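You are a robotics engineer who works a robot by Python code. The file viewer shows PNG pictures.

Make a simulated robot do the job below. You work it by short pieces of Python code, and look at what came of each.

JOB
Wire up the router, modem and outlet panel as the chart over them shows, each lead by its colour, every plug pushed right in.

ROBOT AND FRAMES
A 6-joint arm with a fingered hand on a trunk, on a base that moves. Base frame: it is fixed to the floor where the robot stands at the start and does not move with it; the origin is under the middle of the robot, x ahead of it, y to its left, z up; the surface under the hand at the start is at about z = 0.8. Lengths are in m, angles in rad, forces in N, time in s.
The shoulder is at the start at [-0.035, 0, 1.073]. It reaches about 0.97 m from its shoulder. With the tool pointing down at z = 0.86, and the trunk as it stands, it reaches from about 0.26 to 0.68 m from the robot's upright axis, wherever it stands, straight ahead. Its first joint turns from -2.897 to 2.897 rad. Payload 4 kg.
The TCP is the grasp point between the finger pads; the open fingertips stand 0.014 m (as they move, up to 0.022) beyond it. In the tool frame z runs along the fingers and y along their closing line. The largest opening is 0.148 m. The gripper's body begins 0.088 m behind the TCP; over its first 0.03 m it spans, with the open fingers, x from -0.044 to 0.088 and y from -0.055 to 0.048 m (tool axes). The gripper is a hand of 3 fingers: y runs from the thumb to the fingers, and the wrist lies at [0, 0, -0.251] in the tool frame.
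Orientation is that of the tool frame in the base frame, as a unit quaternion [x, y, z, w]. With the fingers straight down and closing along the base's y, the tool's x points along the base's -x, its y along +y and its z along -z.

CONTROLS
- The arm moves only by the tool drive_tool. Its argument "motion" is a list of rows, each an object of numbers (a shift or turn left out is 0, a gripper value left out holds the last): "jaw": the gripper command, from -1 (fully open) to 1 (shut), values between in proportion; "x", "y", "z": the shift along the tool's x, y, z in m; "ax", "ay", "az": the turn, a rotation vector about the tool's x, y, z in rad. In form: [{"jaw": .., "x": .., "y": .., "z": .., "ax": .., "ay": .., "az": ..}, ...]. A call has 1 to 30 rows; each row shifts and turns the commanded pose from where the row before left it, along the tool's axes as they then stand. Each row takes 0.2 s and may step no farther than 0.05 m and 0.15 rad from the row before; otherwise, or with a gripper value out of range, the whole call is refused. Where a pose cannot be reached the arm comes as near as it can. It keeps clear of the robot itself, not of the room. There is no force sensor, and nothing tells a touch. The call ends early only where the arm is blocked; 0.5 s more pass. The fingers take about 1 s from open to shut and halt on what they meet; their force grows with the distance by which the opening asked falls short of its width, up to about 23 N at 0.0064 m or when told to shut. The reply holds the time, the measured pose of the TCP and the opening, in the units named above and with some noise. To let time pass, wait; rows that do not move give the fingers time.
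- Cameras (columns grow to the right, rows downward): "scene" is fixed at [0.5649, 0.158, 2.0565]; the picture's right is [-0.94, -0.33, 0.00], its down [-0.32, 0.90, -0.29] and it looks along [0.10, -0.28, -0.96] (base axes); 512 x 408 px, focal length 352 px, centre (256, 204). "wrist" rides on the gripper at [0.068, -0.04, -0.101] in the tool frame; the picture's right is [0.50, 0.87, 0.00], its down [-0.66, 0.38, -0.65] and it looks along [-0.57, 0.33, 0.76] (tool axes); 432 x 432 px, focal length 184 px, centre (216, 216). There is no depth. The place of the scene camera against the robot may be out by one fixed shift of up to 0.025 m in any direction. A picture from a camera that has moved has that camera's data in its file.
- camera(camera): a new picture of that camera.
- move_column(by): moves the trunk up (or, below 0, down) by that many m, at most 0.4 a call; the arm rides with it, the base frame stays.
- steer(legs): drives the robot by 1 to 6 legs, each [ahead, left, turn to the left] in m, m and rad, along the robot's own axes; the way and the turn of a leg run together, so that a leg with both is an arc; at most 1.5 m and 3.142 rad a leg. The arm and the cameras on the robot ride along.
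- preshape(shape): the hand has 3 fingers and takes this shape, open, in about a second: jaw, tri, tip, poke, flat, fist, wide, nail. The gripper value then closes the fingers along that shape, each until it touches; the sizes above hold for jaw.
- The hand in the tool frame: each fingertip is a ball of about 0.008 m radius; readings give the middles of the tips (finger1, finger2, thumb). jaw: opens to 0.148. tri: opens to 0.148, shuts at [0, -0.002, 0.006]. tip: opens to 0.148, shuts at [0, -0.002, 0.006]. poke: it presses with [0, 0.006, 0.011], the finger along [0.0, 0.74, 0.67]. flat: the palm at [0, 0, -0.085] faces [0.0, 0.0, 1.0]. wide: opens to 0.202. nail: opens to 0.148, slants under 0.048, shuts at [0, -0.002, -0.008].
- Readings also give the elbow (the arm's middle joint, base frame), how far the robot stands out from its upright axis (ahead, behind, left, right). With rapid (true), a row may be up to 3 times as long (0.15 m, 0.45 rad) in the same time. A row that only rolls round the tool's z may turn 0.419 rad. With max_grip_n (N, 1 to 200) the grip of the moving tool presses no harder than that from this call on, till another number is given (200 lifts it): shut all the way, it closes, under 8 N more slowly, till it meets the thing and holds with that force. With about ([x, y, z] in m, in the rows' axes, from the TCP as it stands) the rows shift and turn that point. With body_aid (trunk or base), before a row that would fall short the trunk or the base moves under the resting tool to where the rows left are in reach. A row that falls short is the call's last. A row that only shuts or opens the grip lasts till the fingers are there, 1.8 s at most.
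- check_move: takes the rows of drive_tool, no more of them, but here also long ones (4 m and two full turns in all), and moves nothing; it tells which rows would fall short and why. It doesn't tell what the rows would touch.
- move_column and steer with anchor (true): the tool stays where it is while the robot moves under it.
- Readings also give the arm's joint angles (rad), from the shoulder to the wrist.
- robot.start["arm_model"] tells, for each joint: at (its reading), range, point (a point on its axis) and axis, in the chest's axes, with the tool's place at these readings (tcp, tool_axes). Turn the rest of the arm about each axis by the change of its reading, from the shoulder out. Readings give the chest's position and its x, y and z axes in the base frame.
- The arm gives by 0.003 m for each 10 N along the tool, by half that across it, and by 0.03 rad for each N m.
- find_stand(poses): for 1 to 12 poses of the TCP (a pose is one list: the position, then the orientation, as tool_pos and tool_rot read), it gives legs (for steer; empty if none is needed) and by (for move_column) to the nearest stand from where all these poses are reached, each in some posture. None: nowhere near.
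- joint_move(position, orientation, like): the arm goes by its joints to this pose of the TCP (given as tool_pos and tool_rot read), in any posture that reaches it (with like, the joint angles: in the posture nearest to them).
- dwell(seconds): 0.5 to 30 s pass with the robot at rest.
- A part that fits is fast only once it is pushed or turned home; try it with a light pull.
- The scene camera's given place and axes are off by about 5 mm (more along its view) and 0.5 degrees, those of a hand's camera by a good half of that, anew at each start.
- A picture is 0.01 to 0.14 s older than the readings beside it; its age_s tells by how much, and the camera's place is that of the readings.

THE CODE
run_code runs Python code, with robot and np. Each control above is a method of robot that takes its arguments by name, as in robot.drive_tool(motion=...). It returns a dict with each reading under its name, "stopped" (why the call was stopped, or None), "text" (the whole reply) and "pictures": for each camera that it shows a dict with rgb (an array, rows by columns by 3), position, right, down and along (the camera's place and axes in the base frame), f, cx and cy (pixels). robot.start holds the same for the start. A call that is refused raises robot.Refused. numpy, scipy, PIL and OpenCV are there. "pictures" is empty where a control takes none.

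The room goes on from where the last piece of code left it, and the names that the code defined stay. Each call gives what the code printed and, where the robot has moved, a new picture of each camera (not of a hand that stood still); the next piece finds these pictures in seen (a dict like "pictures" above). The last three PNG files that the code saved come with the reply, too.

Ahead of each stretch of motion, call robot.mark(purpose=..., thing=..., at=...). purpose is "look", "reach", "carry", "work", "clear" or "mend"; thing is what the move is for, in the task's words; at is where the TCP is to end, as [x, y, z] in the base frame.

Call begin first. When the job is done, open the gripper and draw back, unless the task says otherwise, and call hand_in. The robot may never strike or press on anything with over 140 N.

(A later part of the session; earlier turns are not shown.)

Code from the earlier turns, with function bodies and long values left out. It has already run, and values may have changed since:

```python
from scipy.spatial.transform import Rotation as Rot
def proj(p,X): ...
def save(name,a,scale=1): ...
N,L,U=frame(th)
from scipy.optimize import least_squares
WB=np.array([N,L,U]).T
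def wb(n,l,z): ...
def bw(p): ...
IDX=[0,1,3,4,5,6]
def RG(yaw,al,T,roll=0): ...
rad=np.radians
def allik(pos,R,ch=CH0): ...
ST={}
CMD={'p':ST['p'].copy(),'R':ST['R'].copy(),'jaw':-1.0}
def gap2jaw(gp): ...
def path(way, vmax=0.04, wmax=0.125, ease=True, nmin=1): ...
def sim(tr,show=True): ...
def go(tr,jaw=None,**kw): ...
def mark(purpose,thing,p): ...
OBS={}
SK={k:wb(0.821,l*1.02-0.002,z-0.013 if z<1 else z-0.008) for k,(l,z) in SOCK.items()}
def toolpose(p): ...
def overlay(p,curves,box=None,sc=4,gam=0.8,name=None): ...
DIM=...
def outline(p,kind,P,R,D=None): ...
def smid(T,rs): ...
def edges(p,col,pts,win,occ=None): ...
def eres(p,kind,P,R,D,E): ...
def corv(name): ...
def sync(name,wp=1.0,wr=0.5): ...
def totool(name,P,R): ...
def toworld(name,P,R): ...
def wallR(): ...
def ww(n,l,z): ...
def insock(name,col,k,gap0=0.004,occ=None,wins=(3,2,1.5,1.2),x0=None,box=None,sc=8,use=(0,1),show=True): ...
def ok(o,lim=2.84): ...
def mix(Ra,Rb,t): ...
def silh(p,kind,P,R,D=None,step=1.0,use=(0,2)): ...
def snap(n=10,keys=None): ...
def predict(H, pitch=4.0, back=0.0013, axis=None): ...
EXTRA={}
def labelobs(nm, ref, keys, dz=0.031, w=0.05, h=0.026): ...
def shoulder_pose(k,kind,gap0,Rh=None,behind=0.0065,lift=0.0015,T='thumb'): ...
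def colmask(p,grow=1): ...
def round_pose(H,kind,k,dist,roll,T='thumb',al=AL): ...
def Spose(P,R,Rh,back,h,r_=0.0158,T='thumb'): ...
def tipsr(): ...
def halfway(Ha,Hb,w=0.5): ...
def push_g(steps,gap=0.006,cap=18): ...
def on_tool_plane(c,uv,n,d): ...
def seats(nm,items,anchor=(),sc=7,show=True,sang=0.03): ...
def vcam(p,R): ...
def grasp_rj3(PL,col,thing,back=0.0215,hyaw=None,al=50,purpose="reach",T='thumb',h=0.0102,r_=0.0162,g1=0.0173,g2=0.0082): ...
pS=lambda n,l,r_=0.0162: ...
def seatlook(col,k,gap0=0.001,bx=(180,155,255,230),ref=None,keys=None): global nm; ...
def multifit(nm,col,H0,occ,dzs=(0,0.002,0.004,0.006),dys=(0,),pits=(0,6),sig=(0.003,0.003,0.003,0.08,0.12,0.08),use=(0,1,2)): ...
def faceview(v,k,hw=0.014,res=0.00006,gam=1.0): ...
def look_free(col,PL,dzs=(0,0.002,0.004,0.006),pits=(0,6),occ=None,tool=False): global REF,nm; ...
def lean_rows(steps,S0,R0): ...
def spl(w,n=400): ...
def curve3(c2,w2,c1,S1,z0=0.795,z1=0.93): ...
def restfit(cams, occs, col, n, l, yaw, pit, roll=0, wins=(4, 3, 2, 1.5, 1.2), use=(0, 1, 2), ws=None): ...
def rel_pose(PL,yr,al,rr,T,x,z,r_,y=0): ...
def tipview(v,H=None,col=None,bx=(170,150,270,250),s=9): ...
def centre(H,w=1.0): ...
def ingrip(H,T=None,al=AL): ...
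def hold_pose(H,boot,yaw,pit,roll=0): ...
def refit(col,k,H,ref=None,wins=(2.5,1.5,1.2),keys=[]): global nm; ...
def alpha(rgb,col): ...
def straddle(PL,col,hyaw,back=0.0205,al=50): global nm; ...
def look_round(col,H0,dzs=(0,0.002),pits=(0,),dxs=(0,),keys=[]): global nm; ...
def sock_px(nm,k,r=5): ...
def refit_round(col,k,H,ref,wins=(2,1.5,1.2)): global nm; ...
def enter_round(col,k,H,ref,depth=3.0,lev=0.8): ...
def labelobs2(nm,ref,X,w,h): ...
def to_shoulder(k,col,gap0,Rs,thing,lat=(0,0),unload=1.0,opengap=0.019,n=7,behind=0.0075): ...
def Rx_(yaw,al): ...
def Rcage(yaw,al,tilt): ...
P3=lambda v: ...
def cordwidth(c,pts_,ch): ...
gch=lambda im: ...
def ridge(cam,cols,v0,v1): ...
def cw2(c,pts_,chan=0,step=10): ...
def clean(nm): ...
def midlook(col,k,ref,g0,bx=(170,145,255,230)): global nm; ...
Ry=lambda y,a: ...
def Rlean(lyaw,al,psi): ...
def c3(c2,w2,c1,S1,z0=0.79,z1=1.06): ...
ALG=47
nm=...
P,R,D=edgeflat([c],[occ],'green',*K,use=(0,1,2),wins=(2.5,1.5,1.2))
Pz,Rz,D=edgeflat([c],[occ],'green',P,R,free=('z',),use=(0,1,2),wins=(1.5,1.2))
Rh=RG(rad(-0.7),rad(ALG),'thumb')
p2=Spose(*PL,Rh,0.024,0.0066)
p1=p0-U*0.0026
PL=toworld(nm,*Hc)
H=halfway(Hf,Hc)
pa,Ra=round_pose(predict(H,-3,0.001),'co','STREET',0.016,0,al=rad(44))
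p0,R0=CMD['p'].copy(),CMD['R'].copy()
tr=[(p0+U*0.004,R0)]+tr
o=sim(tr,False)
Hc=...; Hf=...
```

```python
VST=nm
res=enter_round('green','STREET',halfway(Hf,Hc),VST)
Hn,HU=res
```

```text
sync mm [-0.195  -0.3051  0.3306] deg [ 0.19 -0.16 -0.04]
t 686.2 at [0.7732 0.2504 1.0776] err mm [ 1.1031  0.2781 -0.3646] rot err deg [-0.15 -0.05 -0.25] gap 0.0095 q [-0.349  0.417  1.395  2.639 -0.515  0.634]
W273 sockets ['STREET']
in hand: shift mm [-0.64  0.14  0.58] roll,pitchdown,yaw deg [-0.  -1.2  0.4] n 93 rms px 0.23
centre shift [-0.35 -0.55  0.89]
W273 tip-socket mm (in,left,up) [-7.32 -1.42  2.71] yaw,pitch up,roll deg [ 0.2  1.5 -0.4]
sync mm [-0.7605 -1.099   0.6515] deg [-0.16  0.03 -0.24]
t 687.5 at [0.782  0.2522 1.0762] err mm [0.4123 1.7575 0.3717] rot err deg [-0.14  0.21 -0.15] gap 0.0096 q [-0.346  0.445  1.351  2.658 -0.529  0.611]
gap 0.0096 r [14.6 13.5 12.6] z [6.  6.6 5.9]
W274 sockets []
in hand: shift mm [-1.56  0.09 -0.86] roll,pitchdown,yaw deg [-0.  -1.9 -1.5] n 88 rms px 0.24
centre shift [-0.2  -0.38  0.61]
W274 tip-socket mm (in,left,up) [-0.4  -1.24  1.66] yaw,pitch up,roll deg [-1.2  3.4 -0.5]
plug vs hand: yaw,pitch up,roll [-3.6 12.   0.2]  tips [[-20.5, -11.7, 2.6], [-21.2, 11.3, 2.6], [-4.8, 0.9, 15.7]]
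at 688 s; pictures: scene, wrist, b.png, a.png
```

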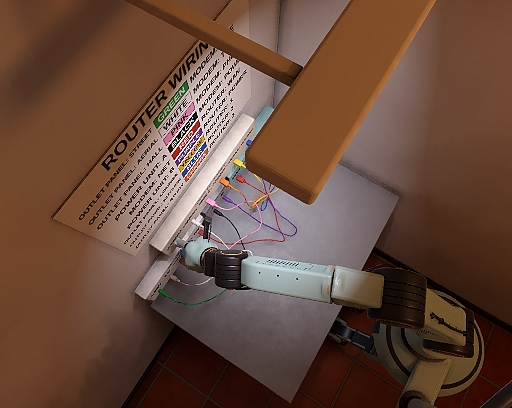

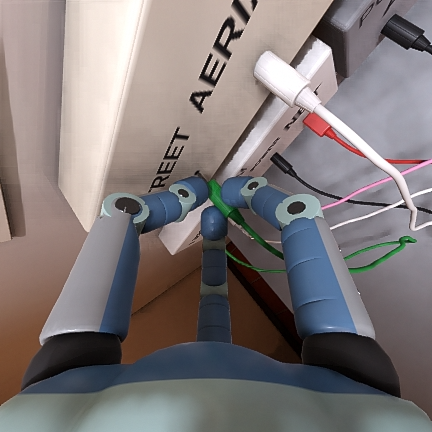

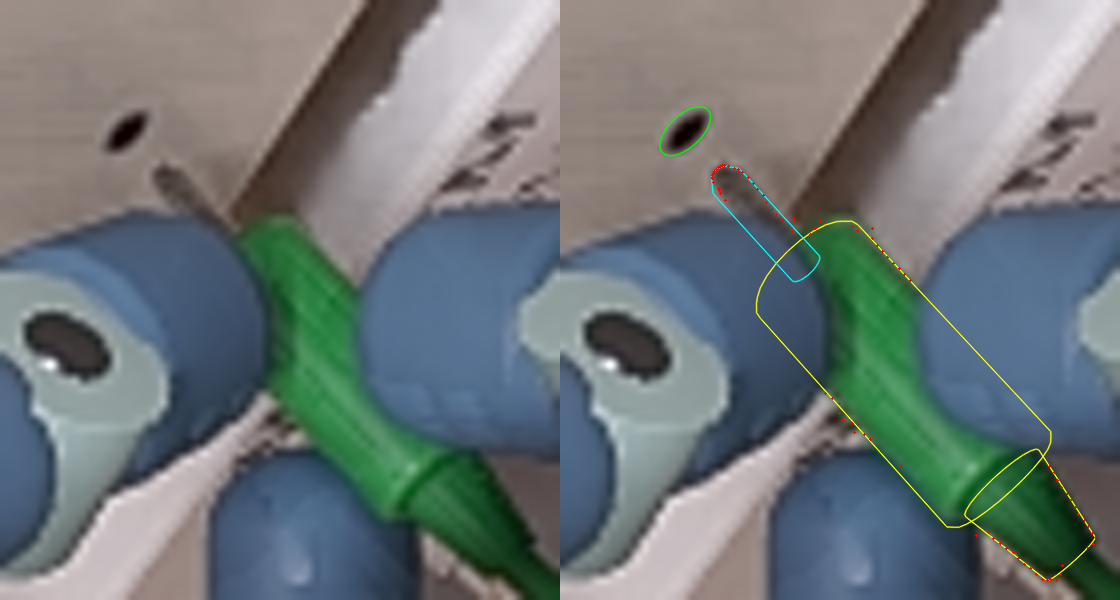

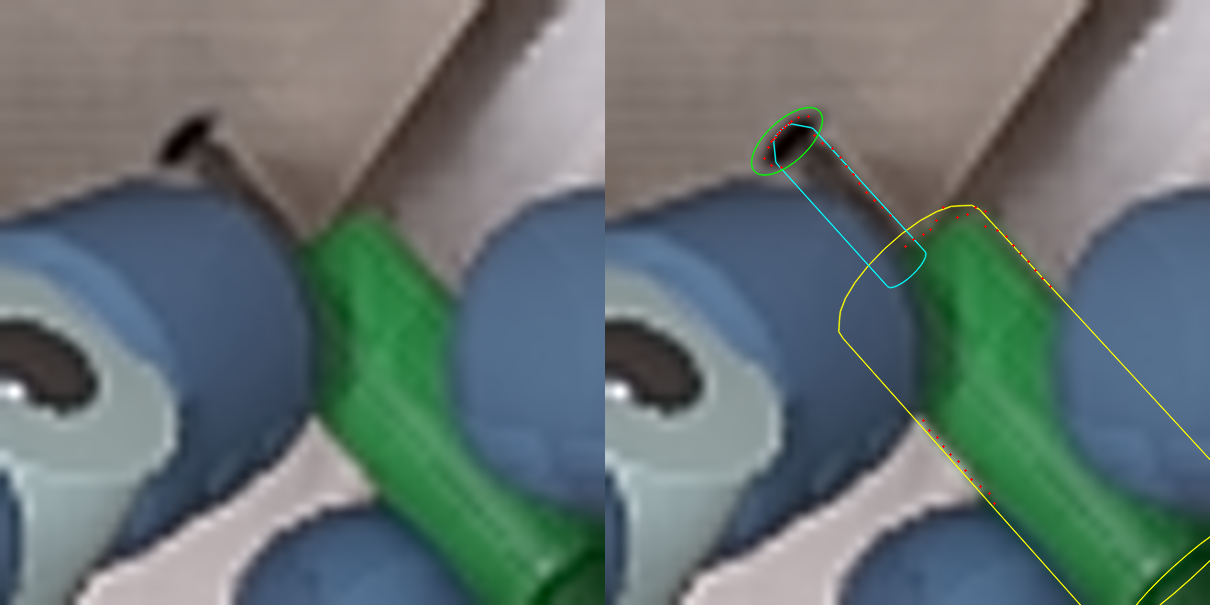

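```python
c=corv(nm);W_=wallR();k='STREET'
cur=[]
for dl in (-0.002,0,0.002):
    cur.append((np.array([SK[k]+W_[:,1]*dl+U*z for z in (-0.006,0.004)]),(255,255,0)))
for dz in (-0.006,-0.004,-0.002,0,0.002):
    cur.append((np.array([SK[k]+W_[:,1]*l+U*dz for l in (-0.004,0.004)]),(0,255,255)))
save('a.png',np.hstack([overlay(c,[],(188,164,214,190),26,gam=0.7),overlay(c,cur,(188,164,214,190),26,gam=0.7)]))
cp=corv('W273');save('b.png',np.hstack([overlay(cp,[],(184,160,210,186),26,gam=0.7),overlay(corv('W246'),[],(184,162,210,188),26,gam=0.7)]))
```

```text
at 688 s; pictures: a.png, b.png
```

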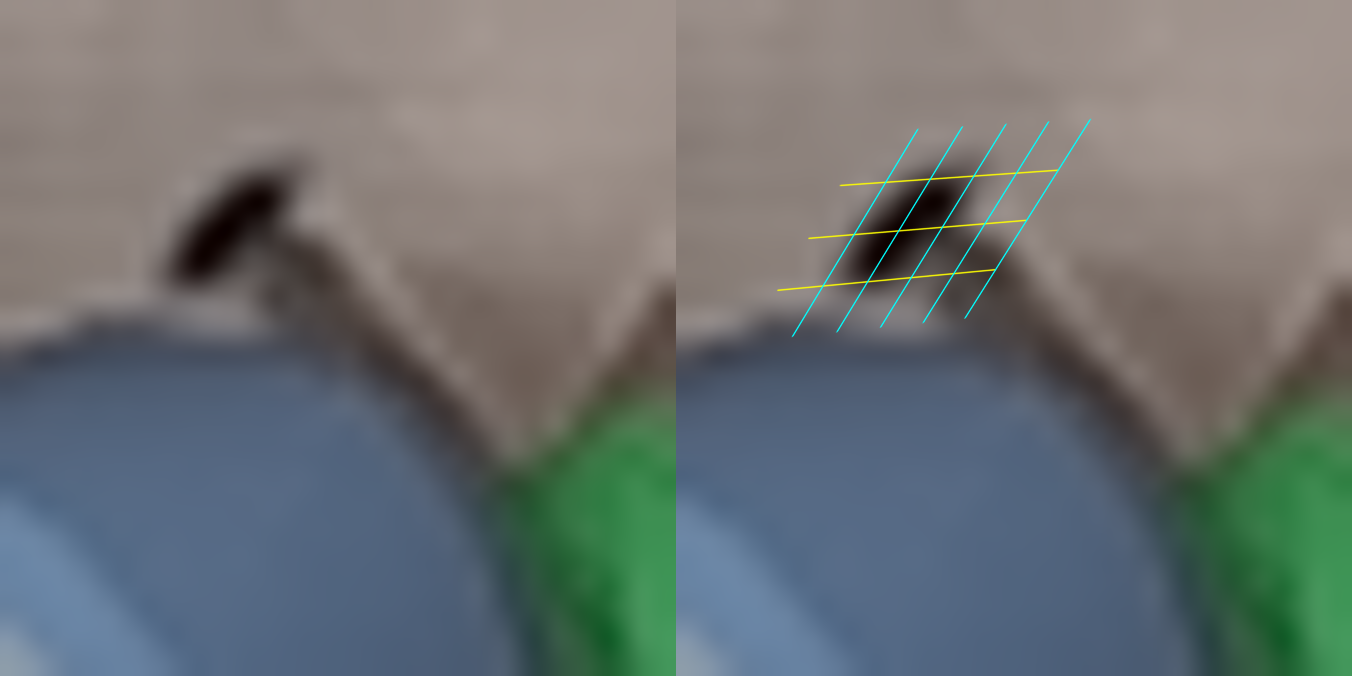

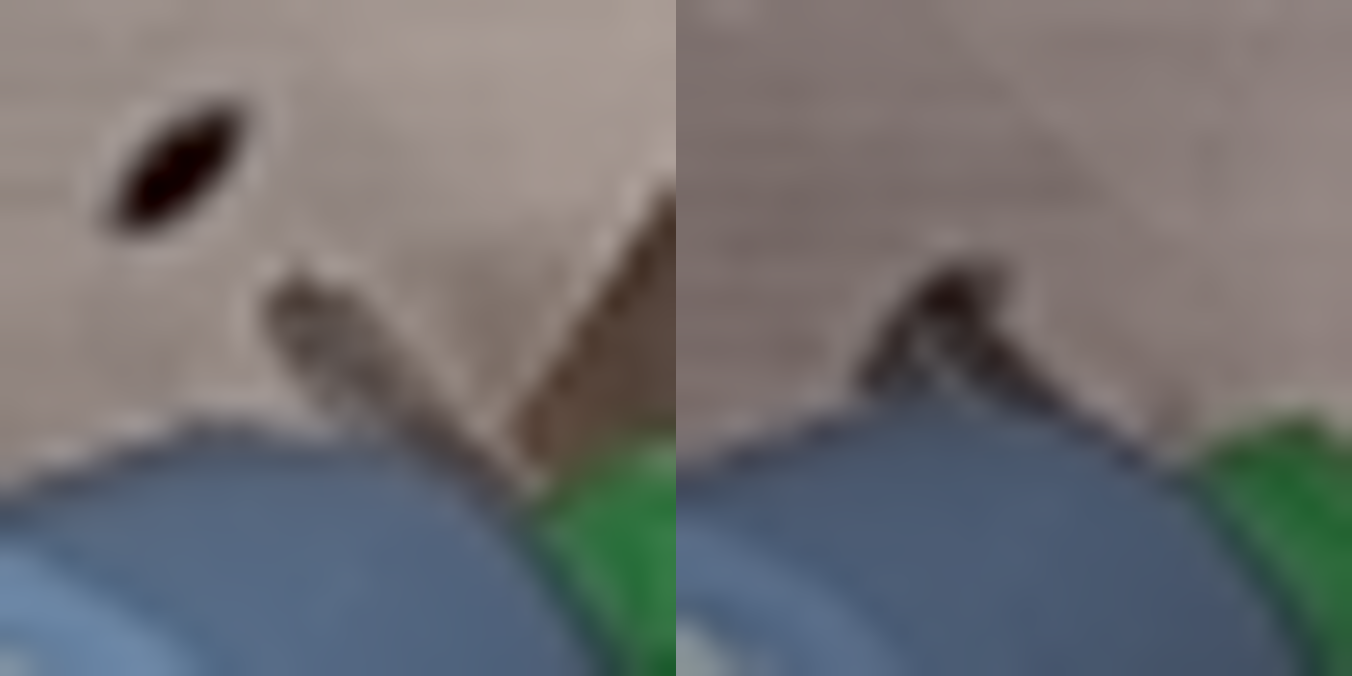

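```python
occ=colmask(c,1);Lt=DIM['co']['Lt']
def onface(x):
    R=W_@Rot.from_euler('ZY',[x[2],-x[3]]).as_matrix();tip=SK[k]+W_[:,1]*x[0]+U*x[1]+W_[:,0]*x[4];return tip-R[:,0]*Lt,R
for dep in (0.0,):
  for use in ((0,2),(0,)):
    x=np.array([0.0008,-0.0025,rad(-1),rad(2),dep]);xp=x.copy();sig=np.array([0.003,0.003,0.06,0.06,0.0002])
    for win in (2.5,1.5,1.2):
        P,R=onface(x);E=edges(c,'green',silh(c,'co',P,R,use=use),win,occ)
        s=least_squares(lambda x:np.r_[eres(c,'co',*onface(x),None,E)*0.6,(x-xp)/sig],x,x_scale=sig);x=s.x
    sd=np.sqrt(np.diag(np.linalg.inv(s.jac.T@s.jac)))
    print(use,'left,up mm',(x[:2]*1000).round(2),(sd[:2]*1000).round(2),'yaw,pitch',np.degrees(x[2:4]).round(1),np.degrees(sd[2:4]).round(1),len(E));ingrip(totool(nm,*onface(x)))
    if use==(0,2): xb=x.copy()
P,R=onface(xb);save('a.png',np.hstack([overlay(c,[],(185,160,255,230),10,gam=0.7),overlay(c,outline(c,'co',P,R),(185,160,255,230),10,gam=0.7)]))
```

```text
(0, 2) left,up mm [-0.39  0.73] [0.34 0.55] yaw,pitch [-2.4  7.3] [1.  1.5] 70
plug vs hand: yaw,pitch up,roll [-4.9 15.9  0.8]  tips [[-20.2, -13.2, 6.0], [-21.4, 9.8, 5.9], [-3.9, -0.2, 17.9]]
(0,) left,up mm [ 0.9  -1.42] [0.7  1.15] yaw,pitch [0.4 2.8] [1.7 2.6] 43
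plug vs hand: yaw,pitch up,roll [-2.  11.4  0.4]  tips [[-21.1, -12.8, 5.5], [-21.2, 10.2, 5.3], [-5.2, -0.6, 18.6]]
at 688 s; pictures: a.png
```

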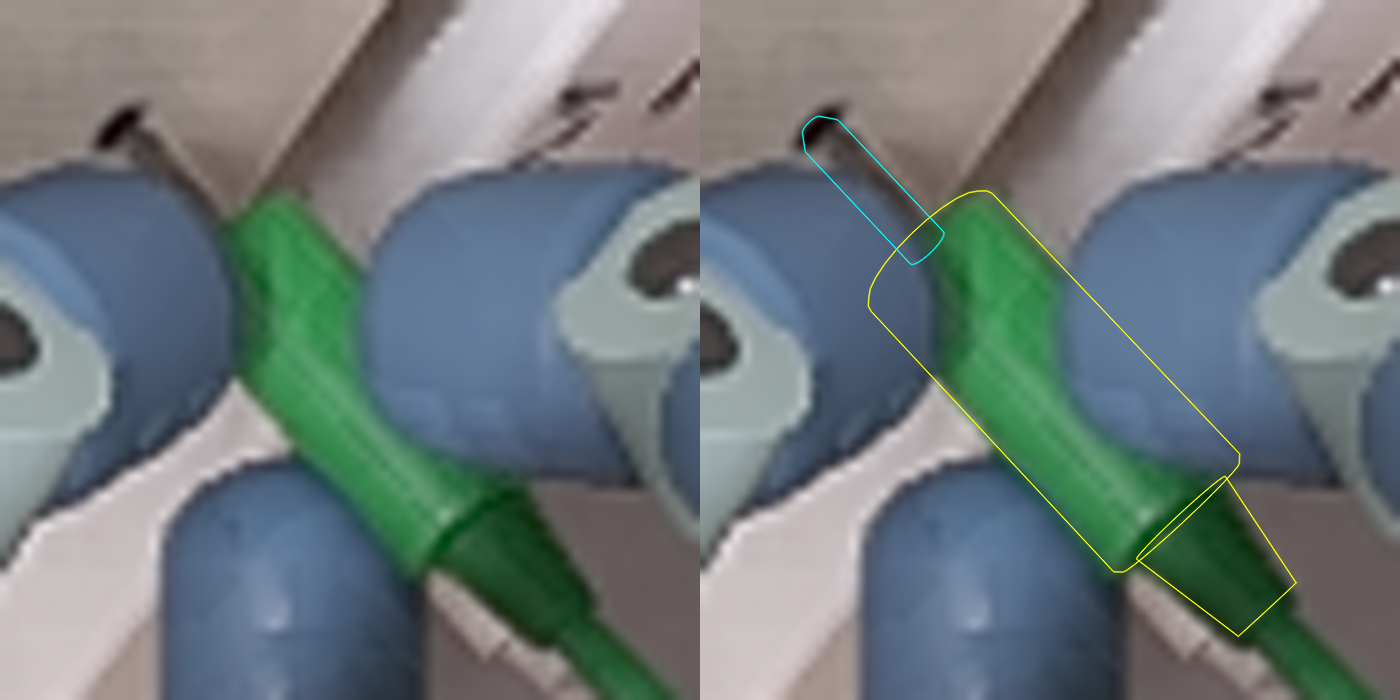

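```python
for x0 in ((0.0008,-0.0025,rad(-1),rad(2)),(0.0,-0.001,rad(-1),rad(5))):
    x=np.r_[x0,0.0];xp=x.copy();sig=np.array([0.003,0.003,0.08,0.08,0.0002])
    for win in (2.5,1.5,1.2):
        P,R=onface(x);E=edges(c,'green',silh(c,'co',P,R,use=(0,1)),win,occ)
        s=least_squares(lambda x:np.r_[eres(c,'co',*onface(x),None,E)*0.6,(x-xp)/sig],x,x_scale=sig);x=s.x
    sd=np.sqrt(np.diag(np.linalg.inv(s.jac.T@s.jac)))
    print('left,up mm',(x[:2]*1000).round(2),(sd[:2]*1000).round(2),'yaw,pitch',np.degrees(x[2:4]).round(1),np.degrees(sd[2:4]).round(1),len(E));ingrip(totool(nm,*onface(x)))
xb=x.copy()
P,R=onface(xb);save('a.png',np.hstack([overlay(c,[],(185,160,255,230),10,gam=0.7),overlay(c,outline(c,'co',P,R),(185,160,255,230),10,gam=0.7)]))
print(OBS.get((nm,k)),EXTRA.get(nm),proj(c,SK[k]))
```

```text
left,up mm [ 0.45 -1.82] [0.79 1.33] yaw,pitch [-0.7  1.6] [1.8 3. ] 64
plug vs hand: yaw,pitch up,roll [-3.1 10.2  0.5]  tips [[-20.9, -13.0, 5.2], [-21.4, 10.0, 5.0], [-5.5, -0.5, 18.6]]
left,up mm [ 0.06 -1.13] [0.74 1.25] yaw,pitch [-1.7  3.3] [1.7 2.8] 65
plug vs hand: yaw,pitch up,roll [-4.1 11.9  0.7]  tips [[-20.5, -13.2, 5.4], [-21.5, 9.8, 5.3], [-5.0, -0.4, 18.5]]
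None [(array([0.8491, 0.0634, 1.0961]), array([164.8722, 175.4842]))] [196.5654 172.8809]
at 688 s; pictures: a.png
```

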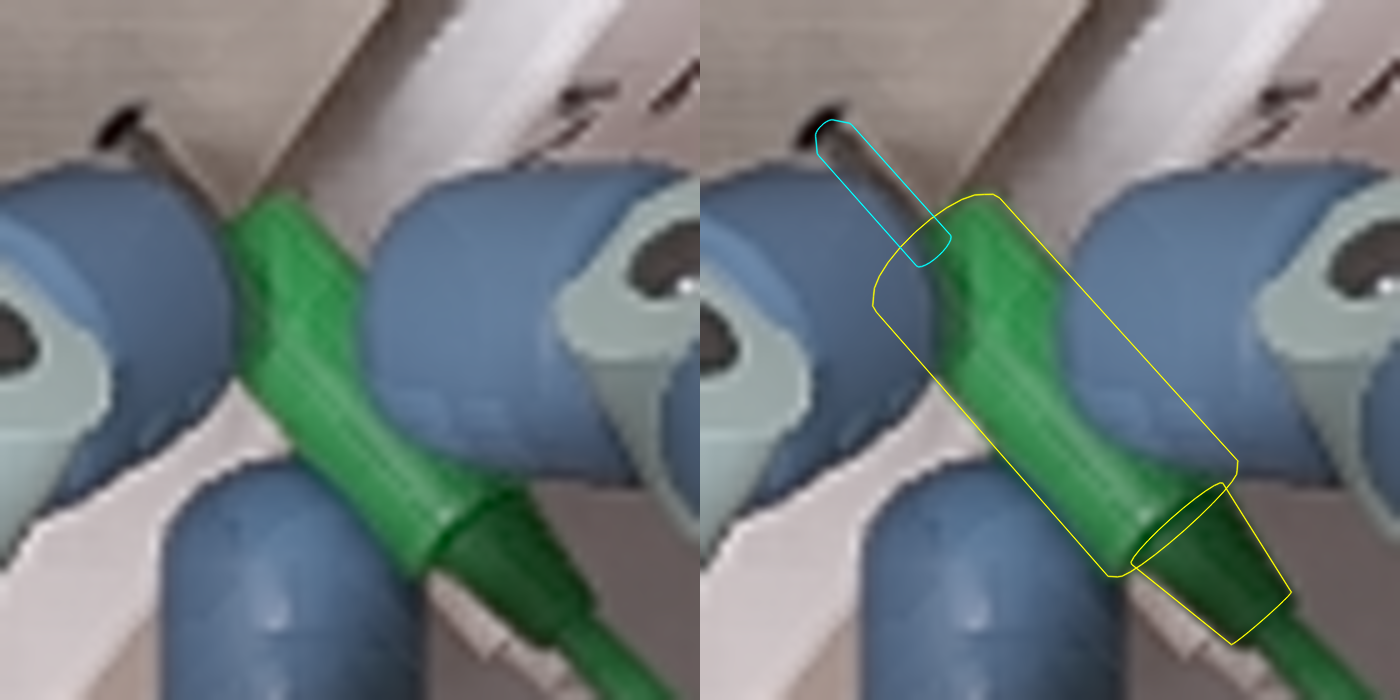

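```python
p0,R0=CMD['p'].copy(),CMD['R'].copy();HB=totool(nm,*onface(np.r_[0.0006,-0.0022,rad(-0.5),rad(1.2),0]))
mark("mend","green lead's other plug into socket STREET",p0+ww(10,-0.6,2.2))
go([(p0+ww(-2,0,0.4),R0),(p0+ww(-2,-0.6,2.2),R0),(p0+ww(0,-0.6,2.2),R0),(p0+ww(2.4,-0.6,2.2),R0)]);tipsr()
nm=snap(8,keys=[]);clean(nm);labelobs(nm,VST,['STREET']);c=corv(nm)
x,P_,R_,im=insock(nm,'green','STREET',gap0=0.0115,wins=(2.5,1.5,1.2),sc=10);ingrip(totool(nm,P_,R_))
save('a.png',np.hstack([overlay(c,[],(185,160,255,230),10,gam=0.7),overlay(c,outline(c,'co',P_,R_),(185,160,255,230),10,gam=0.7)]))
```

```text
t 689.3 at [0.7848 0.2501 1.078 ] err mm [ 0.7325  0.2947 -0.0283] rot err deg [-0.14  0.21 -0.15] gap 0.0086 q [-0.342  0.45   1.339  2.669 -0.536  0.599]
gap 0.0086 r [12.1 12.7 12.6] z [6.1 6.4 5.9]
W275 sockets []
label STREET poor 0.68
W275 STREET gap mm 12.32 +- 0.43 yaw,pitch up [ 0.8 -2.7] [2.2 3.5] off [0.02 0.02] n 34 rms 0.29
plug vs hand: yaw,pitch up,roll [-1.5  5.8  0.2]  tips [[-15.7, -12.1, 4.2], [-17.2, 9.7, 2.9], [-3.5, -1.0, 16.6]]
at 690 s; pictures: scene, wrist, a.png
```

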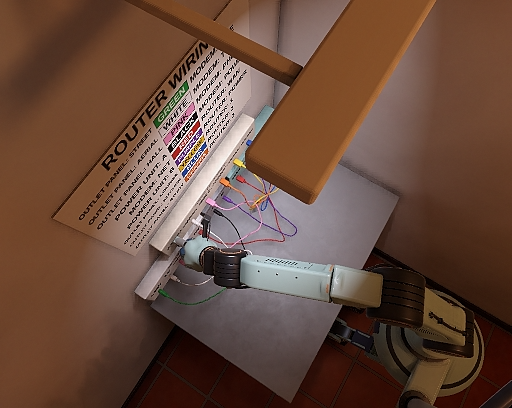

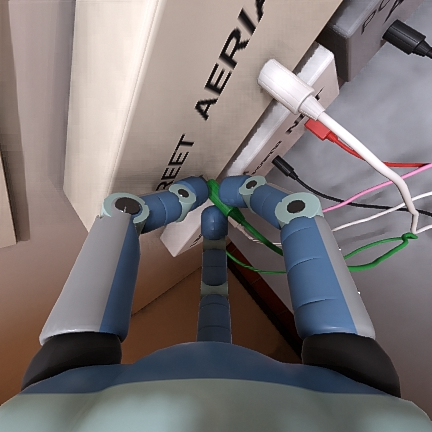

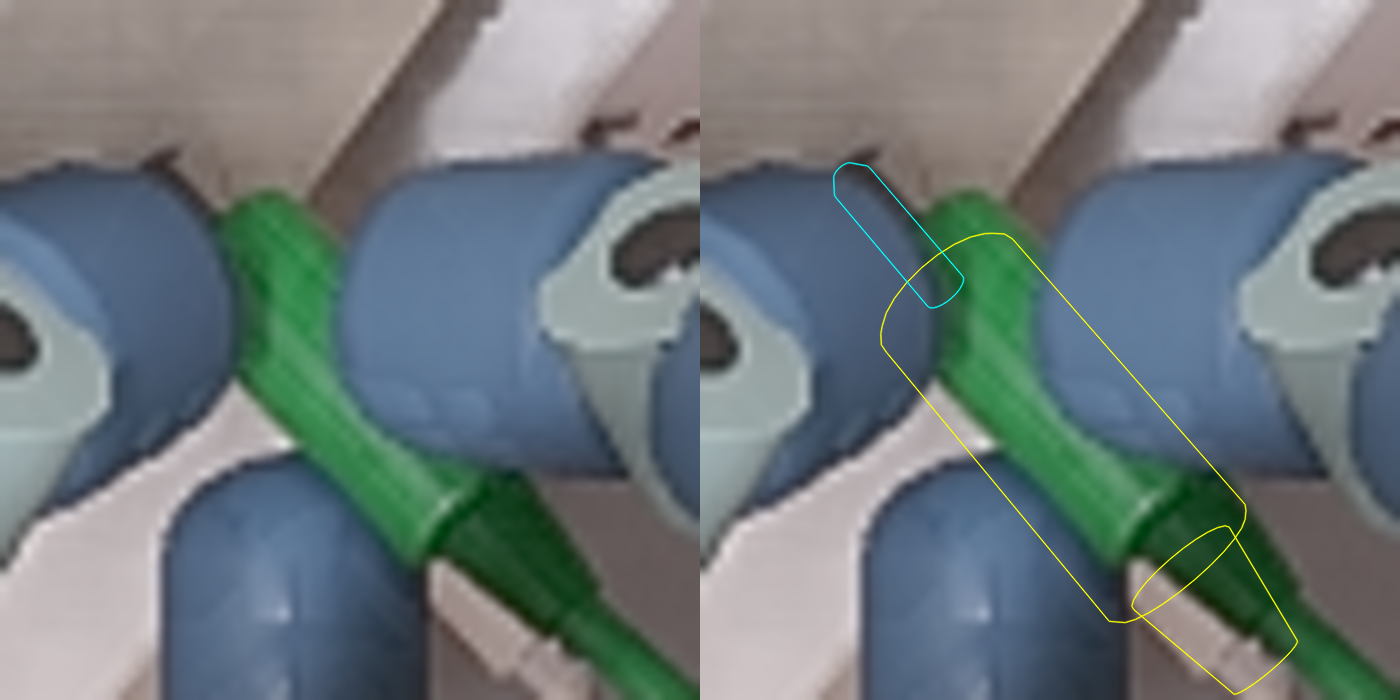

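```python
clean(nm);labelobs2(nm,VST,SK['STREET']+U*0.031-wallR()[:,1]*0.018,0.03,0.026);c=corv(nm)
for x0 in ((0.0105,0,rad(6),0,0),(0.009,0,rad(8),0,0),(0.0105,rad(-3),rad(10),0,0)):
    x,P_,R_,im=insock(nm,'green','STREET',x0=x0,wins=(3,2,1.5,1.2),sc=10);ingrip(totool(nm,P_,R_))
save('a.png',np.hstack([overlay(c,[],(185,160,255,230),10,gam=0.7),overlay(c,outline(c,'co',P_,R_)+[(SK['STREET'],(255,0,0))],(185,160,255,230),10,gam=0.7)]))
pt,Rt=toolpose(c['raw']);print([((pt+Rt@np.array(t)-SK['STREET'])@wallR()*1000).round(1) for t in ST['tips']])
```

```text
label ok 0.99
W275 STREET gap mm 8.98 +- 0.29 yaw,pitch up [1.6 1.7] [1.2 2.1] off [-0.1   0.01] n 67 rms 0.21
plug vs hand: yaw,pitch up,roll [-0.7 10.2  0.1]  tips [[-19.1, -11.1, 6.4], [-20.4, 10.7, 5.2], [-5.9, -0.2, 17.9]]
W275 STREET gap mm 8.82 +- 0.29 yaw,pitch up [1.4 2.2] [1.2 2. ] off [-0.07  0.02] n 67 rms 0.2
plug vs hand: yaw,pitch up,roll [-1.  10.7  0.1]  tips [[-19.2, -11.3, 6.7], [-20.6, 10.5, 5.5], [-5.8, -0.4, 18.0]]
W275 STREET gap mm 8.95 +- 0.3 yaw,pitch up [1.5 2. ] [1.2 2. ] off [-0.11  0.04] n 68 rms 0.22
plug vs hand: yaw,pitch up,roll [-0.9 10.5  0.1]  tips [[-19.1, -11.2, 6.5], [-20.4, 10.6, 5.3], [-5.8, -0.3, 17.9]]
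[array([-28.7, -12.6,   4.9]), array([-30.6,   9.1,   3.7]), array([-16.1,  -1.4,  16.7])]
at 690 s; pictures: a.png
```

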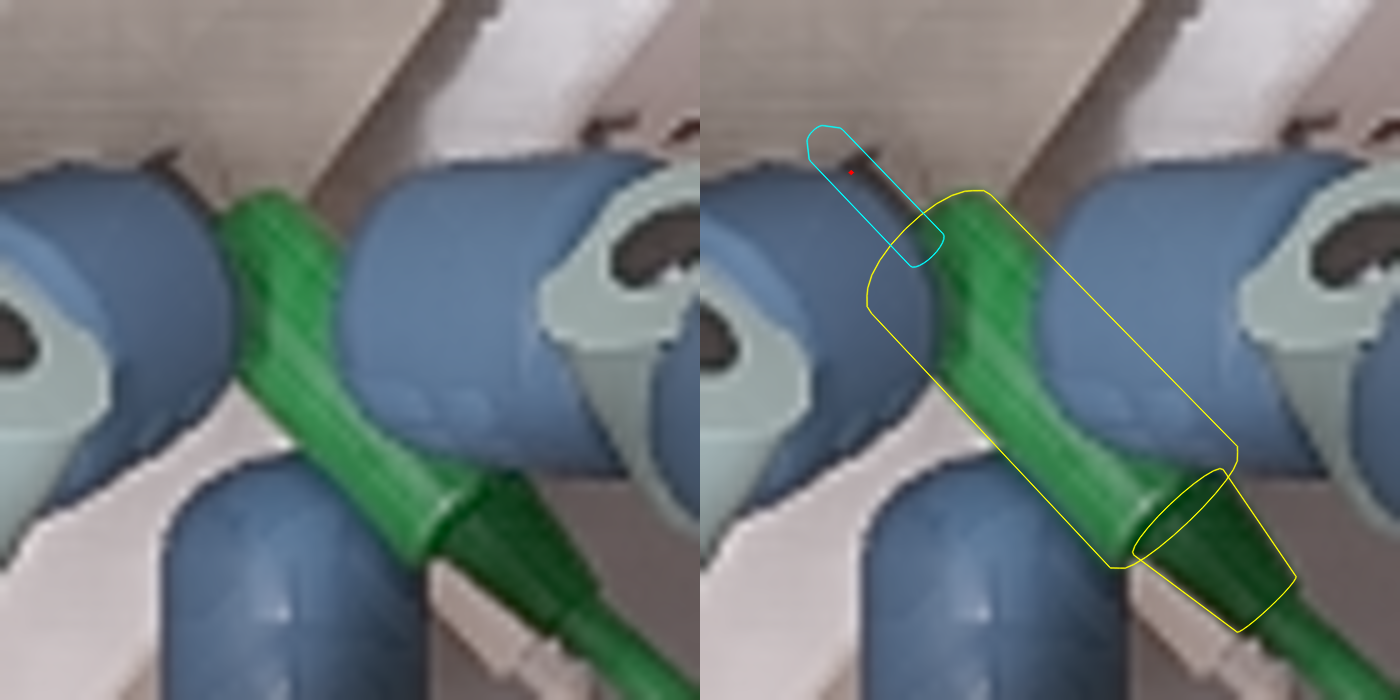

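```python
sync(nm,1.0,0.5)
Rs=wallR()@WB.T@RG(0,rad(64),'thumb',0)
p0,R0=CMD['p'].copy(),CMD['R'].copy()
ps=shoulder_pose('STREET','co',0.0089,Rh=Rs,behind=0.009,lift=-0.0040)+ww(0,-0.4,0)
s0=p0+ww(0,0.9,0)+R0@smid('thumb',0.016);s1=ps+Rs@smid('thumb',0.016);n=7;mid=[]
for i in range(1,n+1):
    Ri=mix(R0,Rs,i/n);mid.append((s0+(s1-s0)*i/n-Ri@smid('thumb',0.016),Ri))
for p,R in mid: print([((p+R@np.array(t)-SK['STREET'])@wallR()*1000).round(1).tolist() for t in ((0.0141,0.0081,0.006),(-0.0141,0.0081,0.006),(0,-0.0163,0.006))])
tr=[(p0+ww(0,0.5,0),R0)]+mid+[(ps,Rs),(ps+ww(0.5,0,0.5),Rs)]
o=sim(tr,False);print(o[:,3:6].round(2).tolist())
if ok(o):
    mark("work","green lead's other plug into socket STREET",ps+ww(13,0,2))
    go(tr,jaw=[gap2jaw(0.0166)]+[None]*n+[gap2jaw(0.003),None],max_grip_n=12);tipsr()
    x=midlook('green','STREET',VST,0.008,bx=(165,140,250,225))
```

```text
sync mm [ 0.0184 -0.2997 -0.0933] deg [-0.15  0.12 -0.2 ]
[[-33.3, -14.8, 1.6], [-34.3, 13.3, 1.6], [-16.4, -0.1, 18.7]]
[[-35.6, -14.8, 0.2], [-36.4, 13.4, 0.2], [-19.7, -0.2, 18.3]]
[[-37.9, -14.7, -1.2], [-38.6, 13.5, -1.2], [-22.9, -0.2, 17.8]]
[[-40.2, -14.7, -2.5], [-40.7, 13.5, -2.6], [-26.2, -0.3, 17.3]]
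[[-42.5, -14.6, -3.9], [-42.9, 13.6, -3.9], [-29.6, -0.3, 16.7]]
[[-44.8, -14.6, -5.3], [-45.0, 13.6, -5.3], [-33.0, -0.4, 16.0]]
[[-47.2, -14.5, -6.6], [-47.2, 13.7, -6.6], [-36.5, -0.4, 15.3]]
[[2.67, -0.53, 0.59], [2.53, -0.45, 0.74], [2.33, -0.38, 0.94], [2.07, -0.34, 1.21], [1.76, -0.32, 1.53], [1.45, -0.34, 1.84], [1.2, -0.38, 2.1], [1.01, -0.45, 2.3], [1.01, -0.45, 2.3], [1.01, -0.45, 2.29]]
t 693.1 at [0.7668 0.2521 1.0701] err mm [1.7819 1.5338 1.2156] rot err deg [ 0.04  0.18 -0.07] gap 0.0043 q [-0.401  0.377  1.745  1.035 -0.447  2.274]
gap 0.0043 r [9.2 9.8 5.4] z [4.8 5.3 4.2]
W276 sockets []
W276 STREET gap mm 10.56 +- 0.88 yaw,pitch up [1.5 5.7] [1.4 2.4] off [ 0.16 -0.08] n 50 rms 0.19
[array([-45.7,  -7.9,  -2.3]), array([-45. ,   9.4,  -2.1]), array([-42. ,   0.1,   6.6])] S [-45.3   0.3  -3.7] vs cmd [ 0.4  0.7 -0.2]
at 693 s; pictures: scene, wrist, a.png
```

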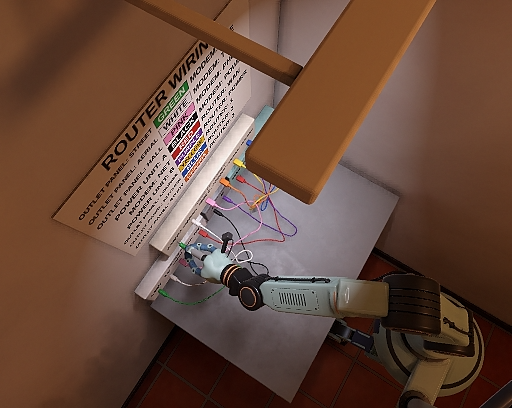

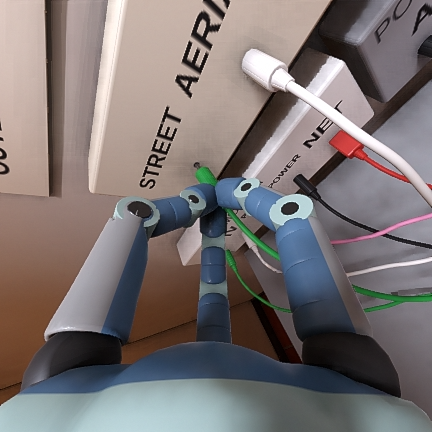

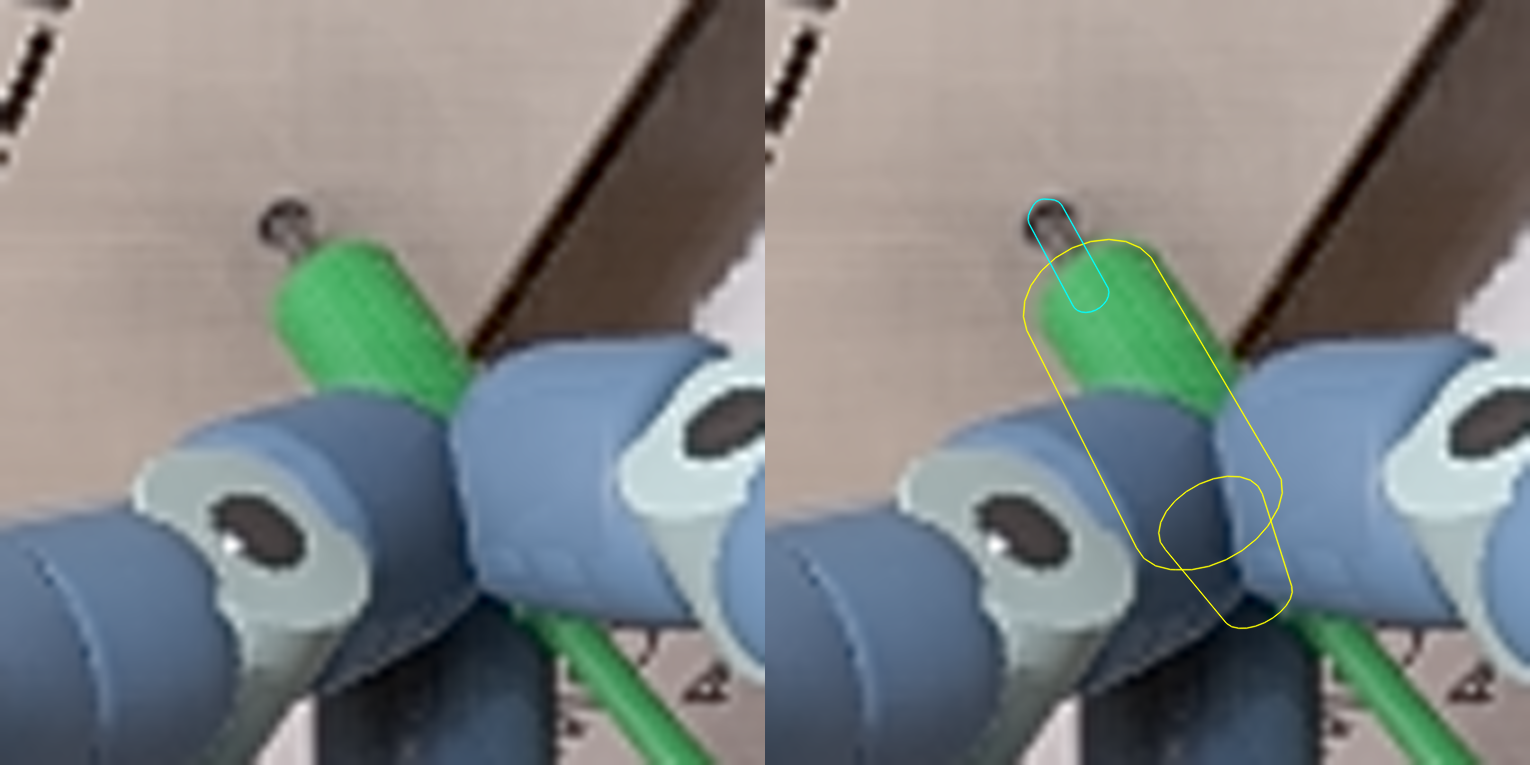

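```python
for x0 in ((0.0105,0,rad(7),0,0),(0.0095,rad(-2),rad(10),0,0)):
    x,P_,R_,im=insock(nm,'green','STREET',x0=x0,wins=(2.5,1.5,1.2),sc=10)
    print('neck at',((P_-R_[:,0]*0.033-SK['STREET'])@wallR()*1000).round(1))
c=corv(nm);save('b.png',overlay(c,outline(c,'co',P_,R_),(165,140,250,225),9,gam=0.7))
```

```text
W276 STREET gap mm 9.77 +- 0.89 yaw,pitch up [-0.2  8.4] [1.9 2.9] off [ 0.15 -0.03] n 51 rms 0.18
neck at [-42.3   0.3  -6.3]
W276 STREET gap mm 9.16 +- 0.88 yaw,pitch up [-1.9 10.9] [2.2 3.2] off [0.13 0.01] n 50 rms 0.19
neck at [-41.4   1.5  -8. ]
at 693 s; pictures: b.png
```

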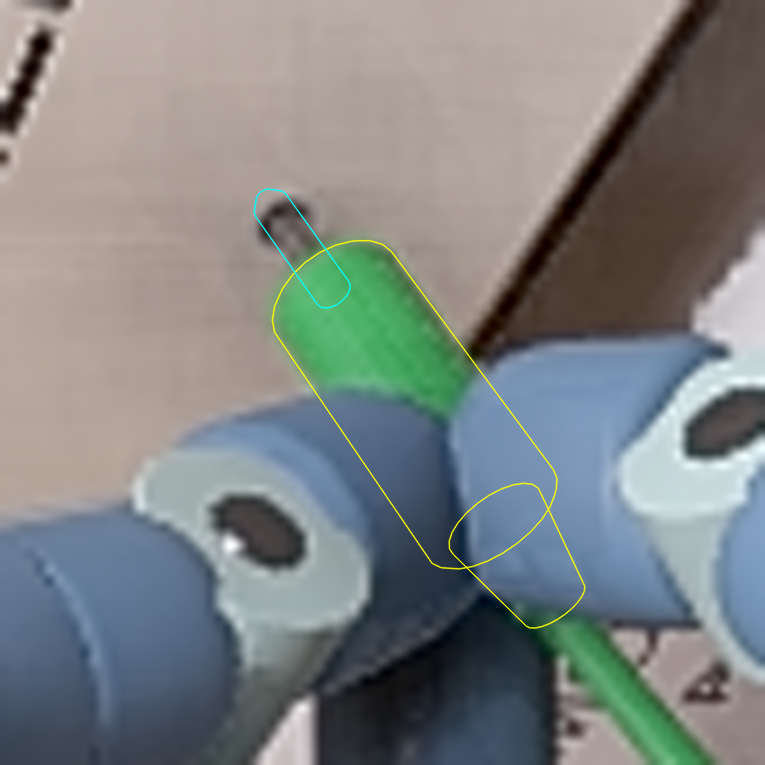

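```python
p0,R0=CMD['p'].copy(),CMD['R'].copy()
mark("mend","green lead's other plug into socket STREET",p0+ww(12,0,2))
a=p0+ww(-1.8,0.3,-7.2)
tr=[(p0,R0),(p0+ww(-1.8,0.3,-4),R0),(a,R0),(a,R0),(a+ww(0.8,-0.2,3.5),R0),(a+ww(1.8,-0.5,7),R0),(a+ww(2.4,-0.6,8.6),R0)]
go(tr,jaw=[gap2jaw(0.0135),None,None,gap2jaw(0.0055),None,None,None],max_grip_n=12);tipsr()
x=midlook('green','STREET',VST,0.008,bx=(165,140,250,225))
```

```text
t 696.6 at [0.7648 0.2521 1.071 ] err mm [-0.7619  1.7946  0.7156] rot err deg [ 0.04  0.18 -0.07] gap 0.0106 q [-0.401  0.374  1.745  1.038 -0.445  2.269]
gap 0.0106 r [9.3 8.8 7.5] z [3.7 5.  2.5]
W277 sockets []
W277 STREET gap mm 8.14 +- 0.77 yaw,pitch up [-1.1 -2. ] [1.3 1.9] off [ 0.01 -0.11] n 53 rms 0.21
[array([-46.6,  -8.5,   0.8]), array([-45.1,   8.2,   0.9]), array([-42.7,   0.1,  11.5])] S [-45.3  -0.   -1.4] vs cmd [-0.3  0.7  0.7]
at 697 s; pictures: scene, wrist, a.png
```

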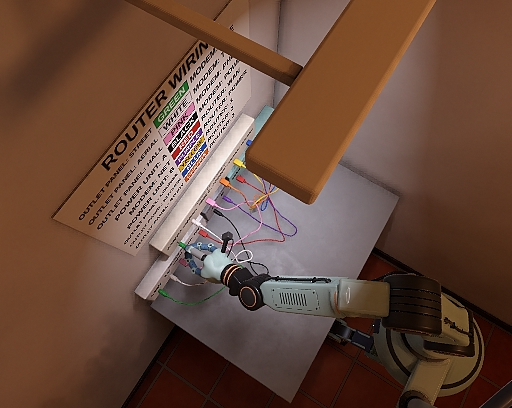

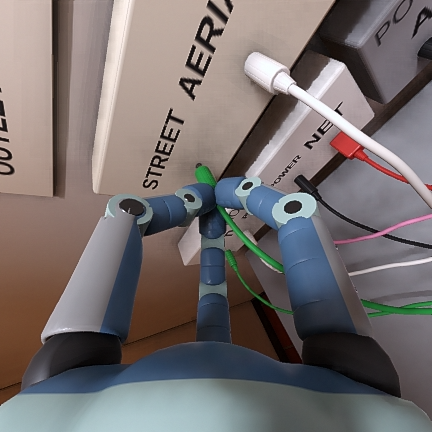

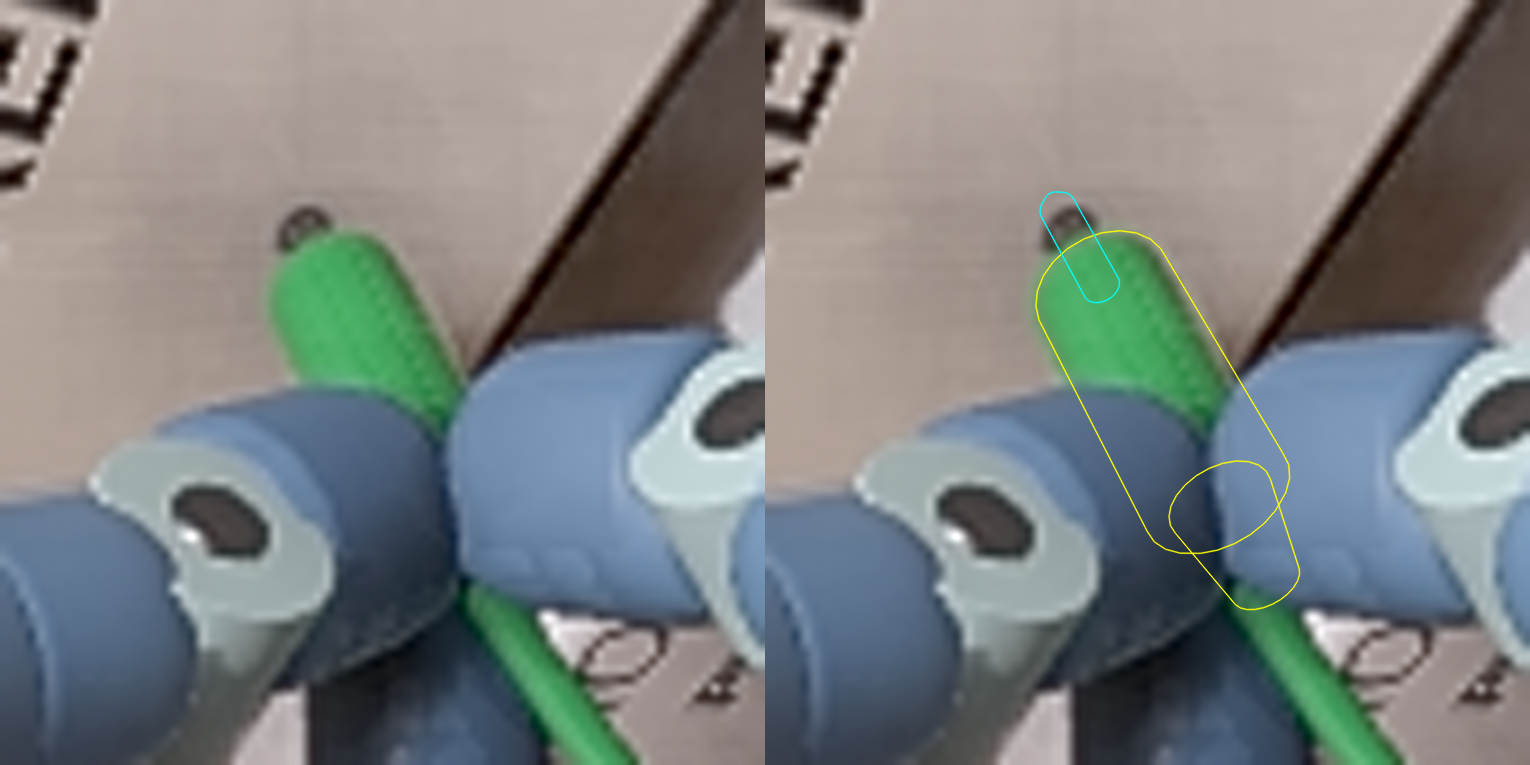

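```python
p0,R0=CMD['p'].copy(),CMD['R'].copy()
mark("work","green lead's other plug into socket STREET",p0+ww(12,0,0))
go([(p0+ww(1.5,0,-0.8),R0),(p0+ww(5,0,-1.0),R0),(p0+ww(9,0,-1.1),R0),(p0+ww(13,0,-1.1),R0),(p0+ww(16,0,-1.1),R0)],jaw=gap2jaw(0.004),max_grip_n=15);tipsr()
x=midlook('green','STREET',VST,0.001)
```

```text
t 698.6 at [0.7767 0.2516 1.0721] err mm [-4.8372  1.1126  2.9156] rot err deg [-0.01  0.21  0.  ] gap 0.008 q [-0.393  0.4    1.696  1.07  -0.426  2.229]
gap 0.008 r [10.4  9.3  3.8] z [5.3 3.8 1.5]
W278 sockets []
W278 STREET gap mm 0.21 +- 0.47 yaw,pitch up [ 1.1 -3.4] [0.8 1. ] off [-0.14 -0.24] n 53 rms 0.22
[array([-35.3,  -9.3,  -0. ]), array([-36.1,   8.7,   1.8]), array([-35. ,   0.1,   9.2])] S [-35.1   0.   -0.8] vs cmd [-6.1  0.6  2.4]
at 699 s; pictures: scene, wrist, a.png
```

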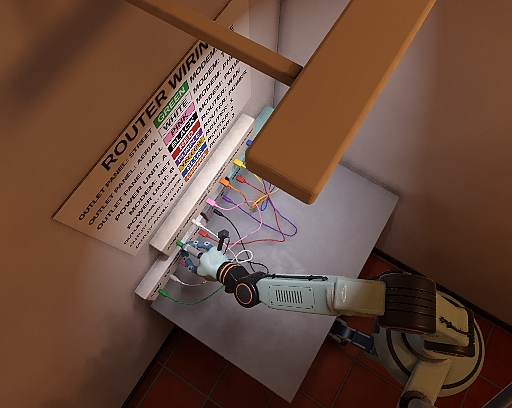

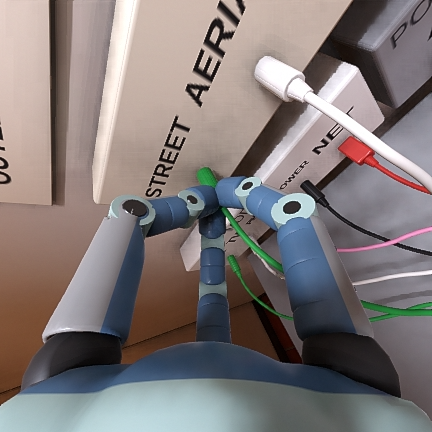

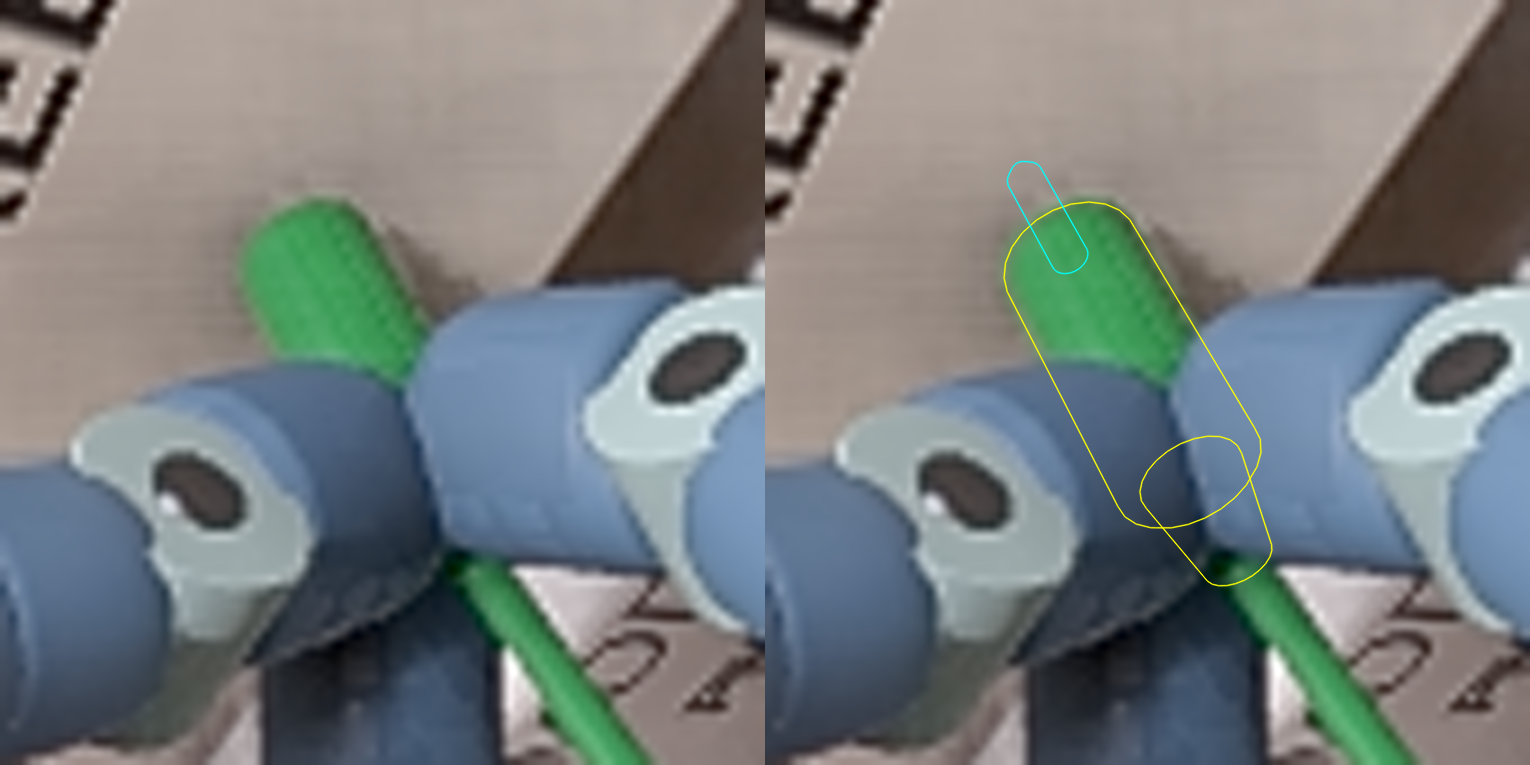

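```python
import inspect
a=CMD['p']+ww(3,0,0)
mark("work","press green lead's plug home in socket STREET",a)
go([(a,CMD['R'])])
x=midlook('green','STREET',VST,0.0)
```

```text
t 699.5 at [0.7771 0.2519 1.0721] err mm [-7.5142  1.4699  2.9156] rot err deg [0.05 0.29 0.04] gap 0.0077 q [-0.391  0.403  1.691  1.08  -0.422  2.218]
W279 sockets []
W279 STREET gap mm 0.16 +- 0.46 yaw,pitch up [ 2.8 -1. ] [0.8 1.3] off [ 0.08 -0.08] n 51 rms 0.24
[array([-35.2,  -9. ,   0.1]), array([-36.7,   9.4,   0.9]), array([-34.8,   0.4,   9.4])] S [-35.    0.3  -0.7] vs cmd [-8.9  0.9  2.6]
at 700 s; pictures: scene, wrist, a.png
```

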